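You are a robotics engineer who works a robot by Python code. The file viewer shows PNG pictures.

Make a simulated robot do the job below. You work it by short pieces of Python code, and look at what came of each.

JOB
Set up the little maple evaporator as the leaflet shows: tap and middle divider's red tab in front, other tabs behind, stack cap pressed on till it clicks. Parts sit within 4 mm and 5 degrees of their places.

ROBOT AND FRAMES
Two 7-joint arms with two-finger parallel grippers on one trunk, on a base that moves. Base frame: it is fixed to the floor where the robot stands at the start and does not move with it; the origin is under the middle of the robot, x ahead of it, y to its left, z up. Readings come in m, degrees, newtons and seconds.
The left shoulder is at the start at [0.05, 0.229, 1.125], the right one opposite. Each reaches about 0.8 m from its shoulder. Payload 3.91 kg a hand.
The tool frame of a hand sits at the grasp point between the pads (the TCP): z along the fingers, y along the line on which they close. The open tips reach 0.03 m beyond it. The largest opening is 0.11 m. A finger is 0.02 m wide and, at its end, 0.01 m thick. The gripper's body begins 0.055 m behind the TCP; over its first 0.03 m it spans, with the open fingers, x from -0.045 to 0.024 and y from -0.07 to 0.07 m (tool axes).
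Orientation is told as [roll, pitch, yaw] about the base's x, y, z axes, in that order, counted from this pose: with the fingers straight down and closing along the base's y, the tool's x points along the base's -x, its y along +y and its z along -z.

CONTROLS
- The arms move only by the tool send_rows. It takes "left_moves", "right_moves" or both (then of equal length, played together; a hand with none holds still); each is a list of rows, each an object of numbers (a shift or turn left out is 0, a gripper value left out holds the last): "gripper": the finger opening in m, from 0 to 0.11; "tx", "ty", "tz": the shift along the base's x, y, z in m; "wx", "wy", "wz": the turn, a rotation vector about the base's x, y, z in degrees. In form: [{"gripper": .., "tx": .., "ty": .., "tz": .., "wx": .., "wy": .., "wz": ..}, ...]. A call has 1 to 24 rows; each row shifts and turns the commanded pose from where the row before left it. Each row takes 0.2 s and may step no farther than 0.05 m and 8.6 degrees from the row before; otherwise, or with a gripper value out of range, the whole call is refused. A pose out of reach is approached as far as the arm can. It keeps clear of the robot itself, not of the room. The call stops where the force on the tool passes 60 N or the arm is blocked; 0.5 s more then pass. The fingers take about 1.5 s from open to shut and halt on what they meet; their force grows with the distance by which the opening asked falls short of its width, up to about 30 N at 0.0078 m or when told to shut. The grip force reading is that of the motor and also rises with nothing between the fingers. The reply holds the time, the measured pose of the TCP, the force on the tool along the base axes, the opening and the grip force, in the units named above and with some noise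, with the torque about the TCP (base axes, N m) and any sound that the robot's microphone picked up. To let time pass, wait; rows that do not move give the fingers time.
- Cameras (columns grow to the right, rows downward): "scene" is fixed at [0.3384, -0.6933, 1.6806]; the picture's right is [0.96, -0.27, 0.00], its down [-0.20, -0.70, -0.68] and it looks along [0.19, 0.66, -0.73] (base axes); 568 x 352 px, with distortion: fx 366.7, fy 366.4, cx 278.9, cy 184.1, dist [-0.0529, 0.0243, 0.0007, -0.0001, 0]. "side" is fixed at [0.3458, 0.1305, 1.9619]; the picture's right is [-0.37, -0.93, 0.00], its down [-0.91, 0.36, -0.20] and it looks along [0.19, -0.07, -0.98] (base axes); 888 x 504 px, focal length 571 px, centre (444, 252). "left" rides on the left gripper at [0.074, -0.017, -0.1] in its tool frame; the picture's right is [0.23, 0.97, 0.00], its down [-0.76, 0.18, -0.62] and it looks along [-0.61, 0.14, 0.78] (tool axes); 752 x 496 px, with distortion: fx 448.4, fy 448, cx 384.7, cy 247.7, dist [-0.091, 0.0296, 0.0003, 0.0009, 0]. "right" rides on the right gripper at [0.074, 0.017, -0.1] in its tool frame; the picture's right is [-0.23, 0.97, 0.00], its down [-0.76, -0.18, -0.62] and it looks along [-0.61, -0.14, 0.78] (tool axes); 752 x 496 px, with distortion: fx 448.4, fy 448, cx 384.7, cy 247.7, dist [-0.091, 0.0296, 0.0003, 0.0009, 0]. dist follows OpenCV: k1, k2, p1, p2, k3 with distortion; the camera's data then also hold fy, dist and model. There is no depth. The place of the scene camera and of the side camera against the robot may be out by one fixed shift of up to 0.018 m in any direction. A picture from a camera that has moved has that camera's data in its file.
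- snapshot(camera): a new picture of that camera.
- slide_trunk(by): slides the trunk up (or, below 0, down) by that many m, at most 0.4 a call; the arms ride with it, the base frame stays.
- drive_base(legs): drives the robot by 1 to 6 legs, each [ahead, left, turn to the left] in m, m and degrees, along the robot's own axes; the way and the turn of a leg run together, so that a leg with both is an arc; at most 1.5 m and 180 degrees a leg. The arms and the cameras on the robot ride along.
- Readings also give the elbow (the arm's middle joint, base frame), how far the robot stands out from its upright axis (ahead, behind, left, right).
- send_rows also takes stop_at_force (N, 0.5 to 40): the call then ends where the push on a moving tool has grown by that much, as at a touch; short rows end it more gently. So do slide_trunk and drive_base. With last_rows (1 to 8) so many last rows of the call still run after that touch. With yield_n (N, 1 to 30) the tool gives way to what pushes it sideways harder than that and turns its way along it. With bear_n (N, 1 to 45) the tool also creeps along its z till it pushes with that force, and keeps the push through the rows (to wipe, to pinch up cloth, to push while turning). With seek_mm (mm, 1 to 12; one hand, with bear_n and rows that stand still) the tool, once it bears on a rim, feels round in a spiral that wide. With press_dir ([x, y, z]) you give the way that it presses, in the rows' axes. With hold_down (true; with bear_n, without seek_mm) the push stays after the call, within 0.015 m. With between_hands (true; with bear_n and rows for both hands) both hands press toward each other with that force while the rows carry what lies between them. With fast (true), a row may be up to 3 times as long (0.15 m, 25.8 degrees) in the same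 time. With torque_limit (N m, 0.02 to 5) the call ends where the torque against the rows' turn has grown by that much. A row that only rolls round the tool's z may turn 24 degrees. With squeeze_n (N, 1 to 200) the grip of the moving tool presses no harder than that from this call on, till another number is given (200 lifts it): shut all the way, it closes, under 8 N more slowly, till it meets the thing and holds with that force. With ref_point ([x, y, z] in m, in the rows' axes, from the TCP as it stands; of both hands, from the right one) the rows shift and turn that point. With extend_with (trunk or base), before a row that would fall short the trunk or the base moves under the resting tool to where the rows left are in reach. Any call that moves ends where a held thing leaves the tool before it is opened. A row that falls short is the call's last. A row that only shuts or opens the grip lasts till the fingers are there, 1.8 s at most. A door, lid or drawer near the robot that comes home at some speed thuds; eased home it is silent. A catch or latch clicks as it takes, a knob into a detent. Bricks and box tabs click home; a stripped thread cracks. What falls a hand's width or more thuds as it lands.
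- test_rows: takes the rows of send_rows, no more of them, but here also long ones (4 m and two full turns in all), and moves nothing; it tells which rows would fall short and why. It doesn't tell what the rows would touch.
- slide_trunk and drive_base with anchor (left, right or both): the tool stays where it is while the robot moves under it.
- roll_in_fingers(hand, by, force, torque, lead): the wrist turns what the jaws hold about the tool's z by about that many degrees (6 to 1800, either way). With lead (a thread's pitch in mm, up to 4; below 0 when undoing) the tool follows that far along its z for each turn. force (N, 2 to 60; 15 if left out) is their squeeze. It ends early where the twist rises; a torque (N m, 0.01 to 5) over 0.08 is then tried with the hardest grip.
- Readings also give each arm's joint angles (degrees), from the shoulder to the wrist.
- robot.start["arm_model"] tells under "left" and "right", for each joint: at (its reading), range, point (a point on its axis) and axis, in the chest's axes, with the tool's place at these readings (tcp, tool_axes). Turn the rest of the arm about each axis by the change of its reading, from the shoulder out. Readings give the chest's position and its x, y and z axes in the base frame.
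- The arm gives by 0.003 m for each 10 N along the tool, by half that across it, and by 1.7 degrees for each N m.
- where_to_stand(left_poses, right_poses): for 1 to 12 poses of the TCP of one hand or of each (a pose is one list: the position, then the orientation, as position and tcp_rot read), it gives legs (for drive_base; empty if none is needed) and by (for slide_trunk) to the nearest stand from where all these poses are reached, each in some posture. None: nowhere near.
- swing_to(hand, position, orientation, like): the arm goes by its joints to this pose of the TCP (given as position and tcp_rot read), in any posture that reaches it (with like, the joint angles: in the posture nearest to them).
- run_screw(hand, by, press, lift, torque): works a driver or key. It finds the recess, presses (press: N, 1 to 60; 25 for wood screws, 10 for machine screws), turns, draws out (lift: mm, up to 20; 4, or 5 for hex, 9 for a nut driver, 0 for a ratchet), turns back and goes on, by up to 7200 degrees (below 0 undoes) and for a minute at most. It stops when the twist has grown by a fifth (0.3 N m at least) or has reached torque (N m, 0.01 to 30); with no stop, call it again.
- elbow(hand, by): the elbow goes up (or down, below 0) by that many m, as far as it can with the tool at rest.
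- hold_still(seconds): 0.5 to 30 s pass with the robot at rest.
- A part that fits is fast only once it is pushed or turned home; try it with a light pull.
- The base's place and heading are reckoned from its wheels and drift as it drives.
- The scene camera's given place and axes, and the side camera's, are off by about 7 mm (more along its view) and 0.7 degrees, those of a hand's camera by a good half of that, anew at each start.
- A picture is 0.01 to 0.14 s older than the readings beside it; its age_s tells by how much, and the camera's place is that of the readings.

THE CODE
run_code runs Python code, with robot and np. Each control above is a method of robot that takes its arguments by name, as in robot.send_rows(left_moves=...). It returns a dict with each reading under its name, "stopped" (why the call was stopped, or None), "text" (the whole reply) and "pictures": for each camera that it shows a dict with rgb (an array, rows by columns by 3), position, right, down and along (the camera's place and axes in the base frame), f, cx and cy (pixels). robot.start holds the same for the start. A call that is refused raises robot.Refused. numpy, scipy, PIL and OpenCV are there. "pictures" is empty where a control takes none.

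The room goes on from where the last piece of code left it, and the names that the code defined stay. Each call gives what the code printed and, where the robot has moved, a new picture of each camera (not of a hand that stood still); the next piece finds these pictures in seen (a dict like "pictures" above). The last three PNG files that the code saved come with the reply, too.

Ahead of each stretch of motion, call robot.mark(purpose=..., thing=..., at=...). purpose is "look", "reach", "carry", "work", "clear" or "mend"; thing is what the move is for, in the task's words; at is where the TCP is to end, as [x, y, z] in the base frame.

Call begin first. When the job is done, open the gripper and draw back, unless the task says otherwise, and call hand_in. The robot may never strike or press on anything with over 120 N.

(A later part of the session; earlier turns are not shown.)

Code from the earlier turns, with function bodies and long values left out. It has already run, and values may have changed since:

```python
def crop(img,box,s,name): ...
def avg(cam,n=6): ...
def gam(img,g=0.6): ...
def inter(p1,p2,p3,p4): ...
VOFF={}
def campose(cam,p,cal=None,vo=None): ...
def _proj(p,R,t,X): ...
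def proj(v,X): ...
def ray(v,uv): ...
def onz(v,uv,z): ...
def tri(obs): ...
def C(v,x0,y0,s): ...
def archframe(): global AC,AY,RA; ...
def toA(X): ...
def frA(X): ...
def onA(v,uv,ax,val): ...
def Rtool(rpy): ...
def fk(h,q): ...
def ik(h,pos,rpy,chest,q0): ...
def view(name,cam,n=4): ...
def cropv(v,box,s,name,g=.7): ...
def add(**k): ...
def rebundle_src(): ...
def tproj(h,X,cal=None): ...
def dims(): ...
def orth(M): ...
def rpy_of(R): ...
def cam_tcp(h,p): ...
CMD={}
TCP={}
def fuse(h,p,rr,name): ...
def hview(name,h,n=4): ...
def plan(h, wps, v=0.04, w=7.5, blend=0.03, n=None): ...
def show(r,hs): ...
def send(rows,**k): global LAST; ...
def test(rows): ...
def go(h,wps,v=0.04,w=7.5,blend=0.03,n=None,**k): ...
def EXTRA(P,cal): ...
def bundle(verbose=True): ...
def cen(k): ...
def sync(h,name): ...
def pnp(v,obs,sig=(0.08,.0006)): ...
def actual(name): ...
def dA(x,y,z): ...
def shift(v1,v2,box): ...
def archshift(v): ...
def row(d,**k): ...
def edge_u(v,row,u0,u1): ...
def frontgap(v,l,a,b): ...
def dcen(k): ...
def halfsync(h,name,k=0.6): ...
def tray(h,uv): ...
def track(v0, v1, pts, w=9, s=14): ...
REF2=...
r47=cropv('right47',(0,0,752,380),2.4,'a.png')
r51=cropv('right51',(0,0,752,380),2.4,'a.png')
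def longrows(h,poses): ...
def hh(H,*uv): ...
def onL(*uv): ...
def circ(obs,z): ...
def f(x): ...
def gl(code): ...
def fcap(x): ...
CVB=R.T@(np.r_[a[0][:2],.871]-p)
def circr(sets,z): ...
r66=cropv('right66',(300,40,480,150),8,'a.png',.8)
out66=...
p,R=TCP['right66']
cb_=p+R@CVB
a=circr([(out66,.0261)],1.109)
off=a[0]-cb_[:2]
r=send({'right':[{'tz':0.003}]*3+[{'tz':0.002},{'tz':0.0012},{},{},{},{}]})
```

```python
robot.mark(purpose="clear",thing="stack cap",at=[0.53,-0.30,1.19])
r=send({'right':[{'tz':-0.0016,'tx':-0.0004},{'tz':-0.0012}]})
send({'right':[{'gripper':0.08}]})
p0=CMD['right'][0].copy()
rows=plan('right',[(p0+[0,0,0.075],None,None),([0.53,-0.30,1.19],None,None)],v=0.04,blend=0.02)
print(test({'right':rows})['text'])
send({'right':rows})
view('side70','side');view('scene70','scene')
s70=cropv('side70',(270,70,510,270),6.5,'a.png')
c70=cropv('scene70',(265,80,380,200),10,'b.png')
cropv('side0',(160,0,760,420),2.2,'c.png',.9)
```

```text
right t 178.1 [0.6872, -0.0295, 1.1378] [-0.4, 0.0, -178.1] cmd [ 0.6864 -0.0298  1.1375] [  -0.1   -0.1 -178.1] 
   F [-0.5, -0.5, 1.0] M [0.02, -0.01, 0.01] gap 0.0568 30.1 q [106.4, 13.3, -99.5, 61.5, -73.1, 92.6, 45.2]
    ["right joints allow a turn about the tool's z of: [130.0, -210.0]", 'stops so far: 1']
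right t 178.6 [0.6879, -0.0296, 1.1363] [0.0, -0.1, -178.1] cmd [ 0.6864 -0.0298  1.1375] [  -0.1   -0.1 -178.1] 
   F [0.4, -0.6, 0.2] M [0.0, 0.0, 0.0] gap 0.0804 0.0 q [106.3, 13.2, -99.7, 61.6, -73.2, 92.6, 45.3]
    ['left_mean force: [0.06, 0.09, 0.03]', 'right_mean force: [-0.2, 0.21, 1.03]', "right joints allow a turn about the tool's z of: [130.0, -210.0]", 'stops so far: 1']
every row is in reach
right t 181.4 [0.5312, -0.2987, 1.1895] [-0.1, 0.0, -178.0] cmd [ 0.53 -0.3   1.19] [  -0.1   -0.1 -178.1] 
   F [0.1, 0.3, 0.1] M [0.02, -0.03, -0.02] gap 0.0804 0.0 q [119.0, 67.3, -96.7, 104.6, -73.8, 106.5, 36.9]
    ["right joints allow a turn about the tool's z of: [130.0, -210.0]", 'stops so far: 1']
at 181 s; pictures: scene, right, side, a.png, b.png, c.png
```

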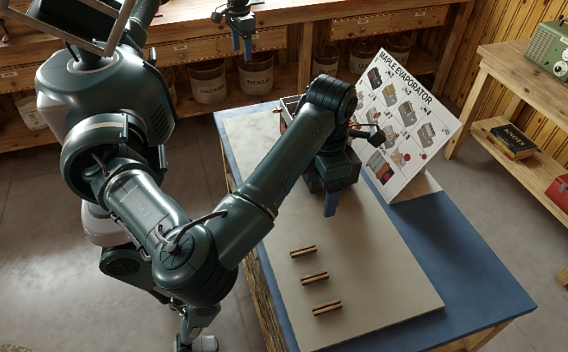

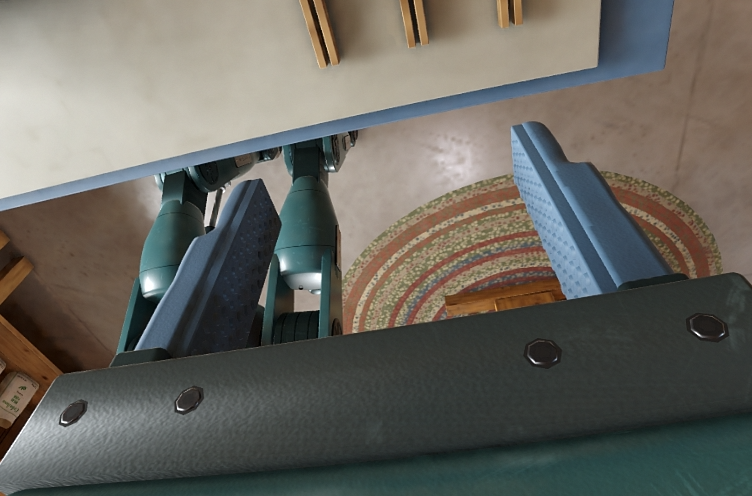

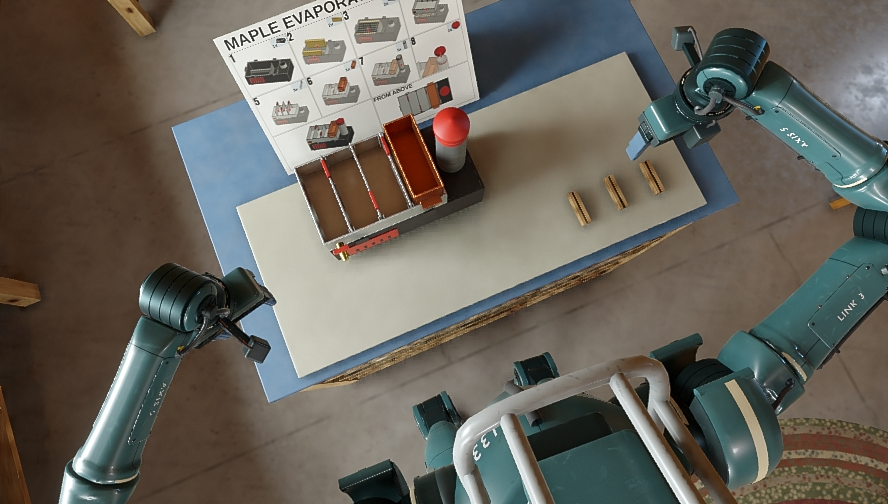

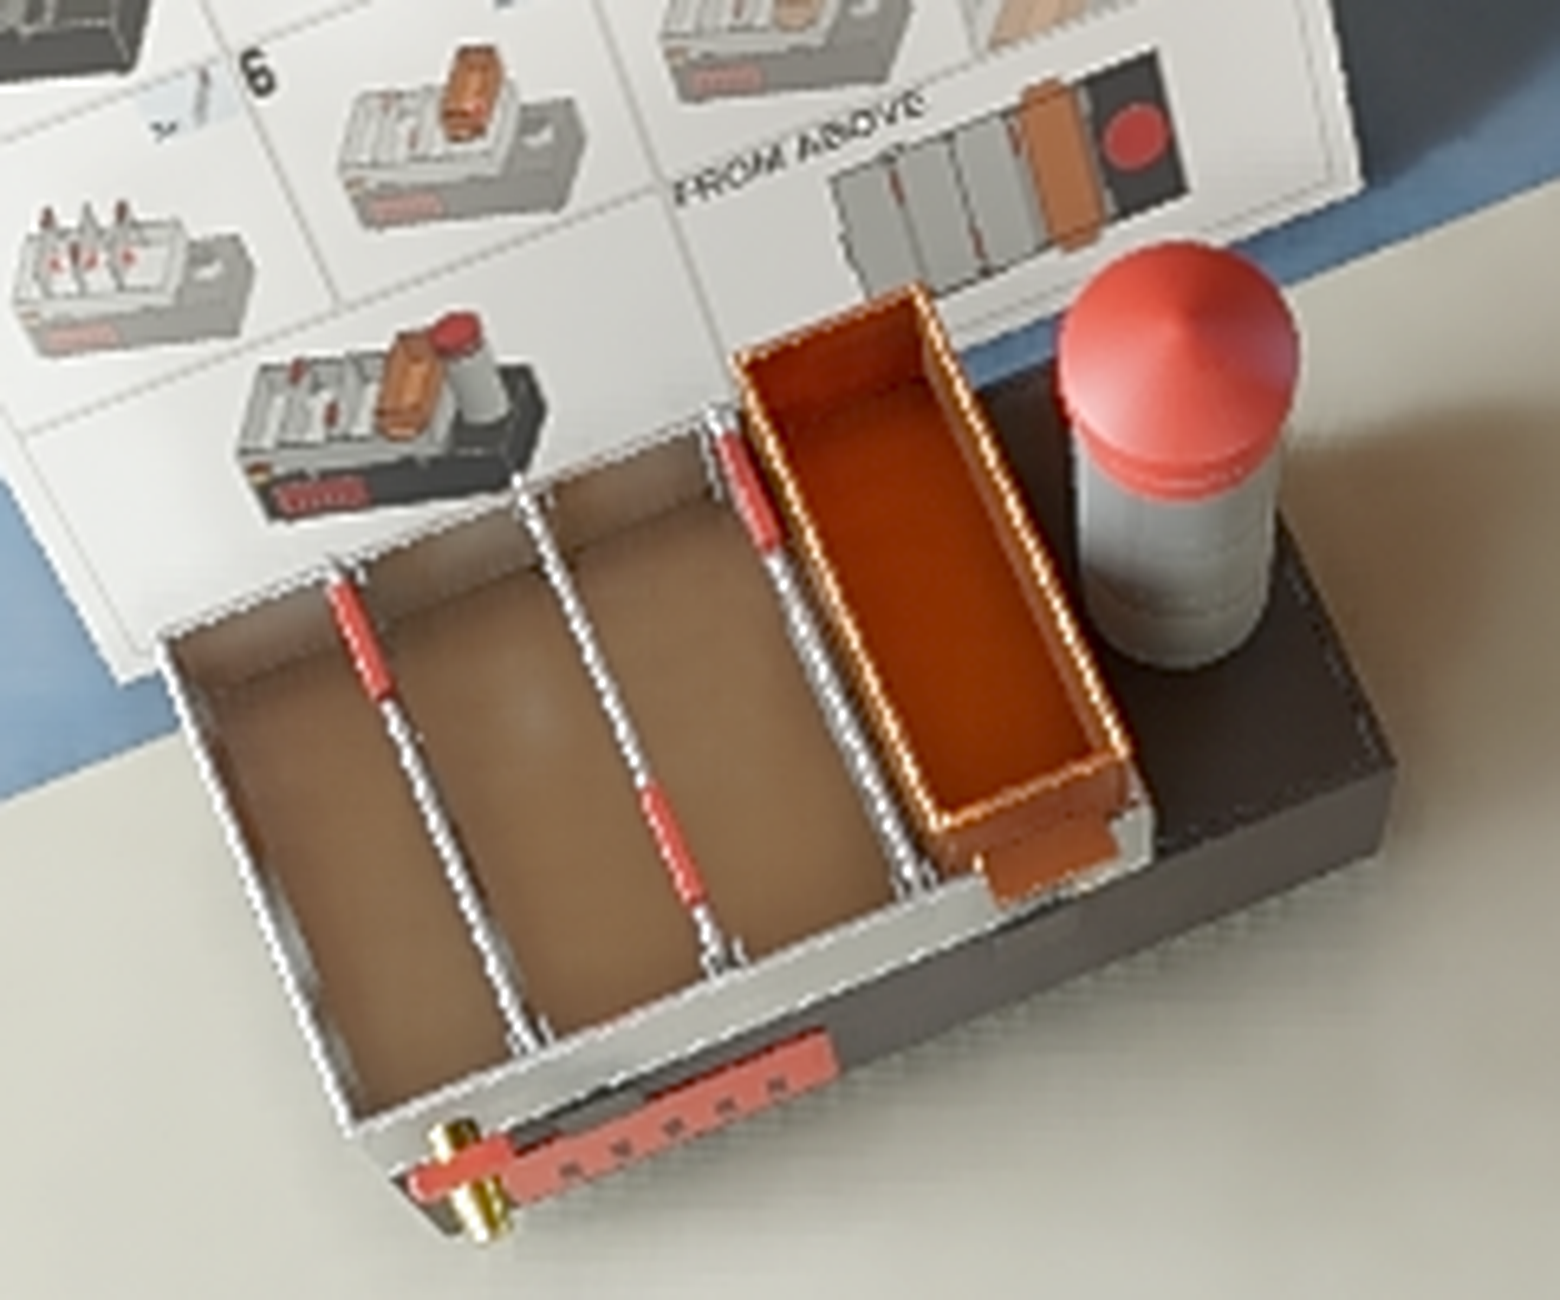

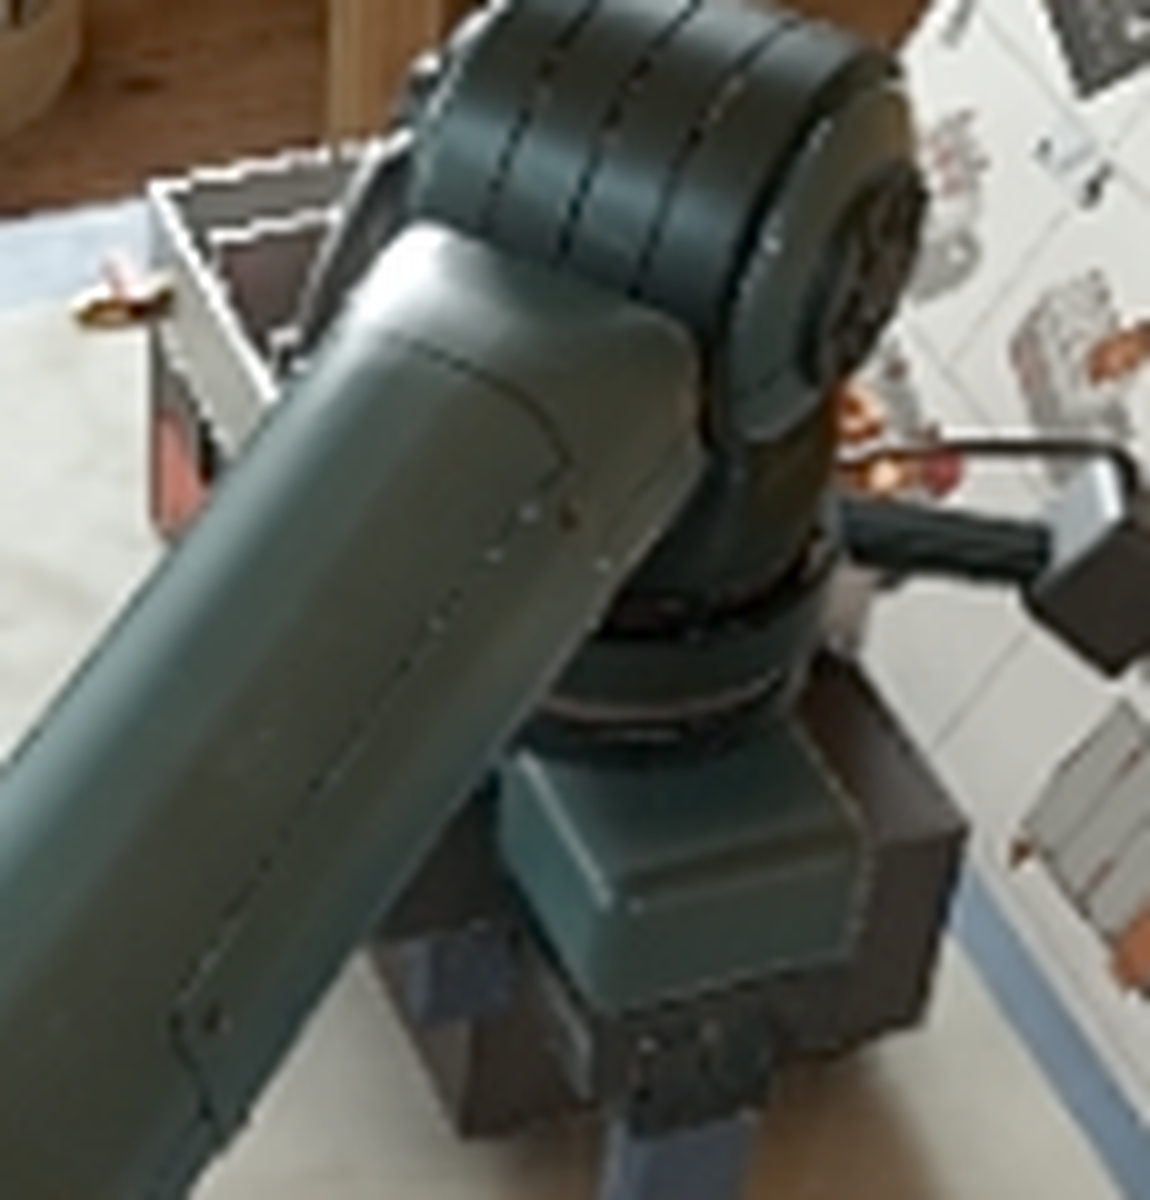

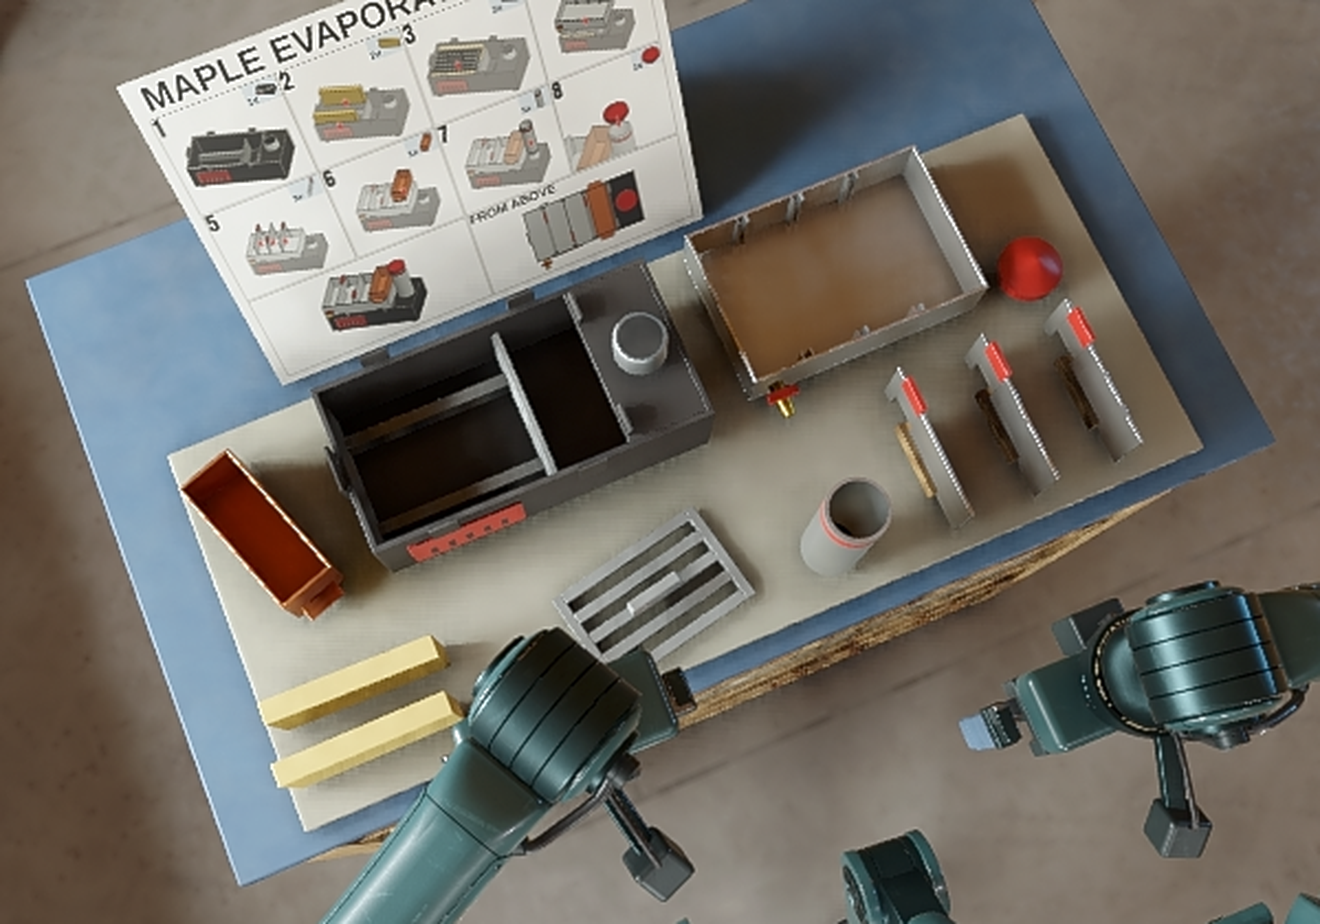

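```python
a=circ([s70(*u) for u in[(1180,240),(1095,275),(1059,350),(1090,428),(1178,462),(1265,428),(1298,350),(1262,272)]],1.1222)[0];print('cap',toA([*a[:2],1.1222]),a[2])
a=circr([([s70(*u) for u in[(1085,600),(1120,648),(1175,668),(1230,652),(1266,605)]],.0261)],.97)[0];print('stack foot',toA([*a,.97]))
print('preheater',np.mean([toA(onz(*s70(*u),1.057)) for u in[(735,357),(921,281),(1131,752),(936,834)]],0))
print('pan',[toA(onz(*s70(*u),1.02)).round(4) for u in[(157,637),(350,1134),(1152,806)]])
for n,us in dict(left=[(345,590),(520,1030)],mid=[(520,485),(708,935)],right=[(728,435),(905,865)]).items(): print(n,[toA(onz(*s70(*u),1.037)).round(4) for u in us])
for n,(tp,bt) in dict(left=([(325,440),(475,850)],[(478,392),(593,738)]),mid=([(525,95),(678,635)],[(662,160),(757,550)])).items():
    yt=np.mean([toA(onz(*r47(*u),1.035))[1] for u in tp]);yb=np.mean([toA(onz(*r47(*u),.9745))[1] for u in bt])+.0015
    print(n,'top',round(yt,4),'foot',round(yb,4),'lean',round(np.degrees((yt-yb)/.06),1))
VOFF.pop('right51',None);track('right46','right51',REF2[:2])
yt=np.mean([toA(onz(*r51(*u),1.035))[1] for u in[(883,48),(937,310),(1012,740)]]);yb=toA(onz(*r51(958,292),.9745))[1]+.0015;print('right top',round(yt,4),'foot',round(yb,4),'lean',round(np.degrees((yt-yb)/.06),1))
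for n,bx in dict(racks=(560,155,670,230),arch=(440,165,495,215),pan=(290,140,400,255)).items():
    print(n,shift('side57' if n=='pan' else 'side62','side70',bx))
print('leaflet',shift('side0','side70',(230,20,400,150)))
```

```text
cap [-0.     -0.1137  1.1222] 0.028648023273166852
stack foot [ 0.0002 -0.1146  0.97  ]
preheater [ 0.0012 -0.0454  1.057 ]
pan [array([0.0742, 0.1489, 1.02  ]), array([-0.0728,  0.1493,  1.02  ]), array([-0.0728, -0.0759,  1.02  ])]
left [array([0.0594, 0.0973, 1.037 ]), array([-0.0693,  0.0979,  1.037 ])]
mid [array([0.0687, 0.0446, 1.037 ]), array([-0.0648,  0.0445,  1.037 ])]
right [array([ 0.0602, -0.0109,  1.037 ]), array([-0.0673, -0.0091,  1.037 ])]
left top 0.0969 foot 0.0986 lean -1.7
mid top 0.0429 foot 0.0435 lean -0.6
  track [0.25 1.75] 0.99
  track [0.75 0.5 ] 0.99
pnp [ 0.03 -0.01  0.  ] [ 0.7 -0.2  0. ] [ 0.2 -0.3 -0.3  0.3]
tcp A [ 0.0013 -0.0116  1.1176] [  -0.     20.7  -178.22]
right top -0.0106 foot -0.0108 lean 0.2
racks (0.996, array([0.02, 0.05], dtype=float32))
arch (0.998, array([-0.04, -0.13], dtype=float32))
pan (1.0, array([-0.01,  0.  ], dtype=float32))
leaflet (0.955, array([-0.13, -0.12], dtype=float32))
at 181 s; pictures: none, as the robot has not moved
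```

Request:
hand_in()

```text
Handed in.
```

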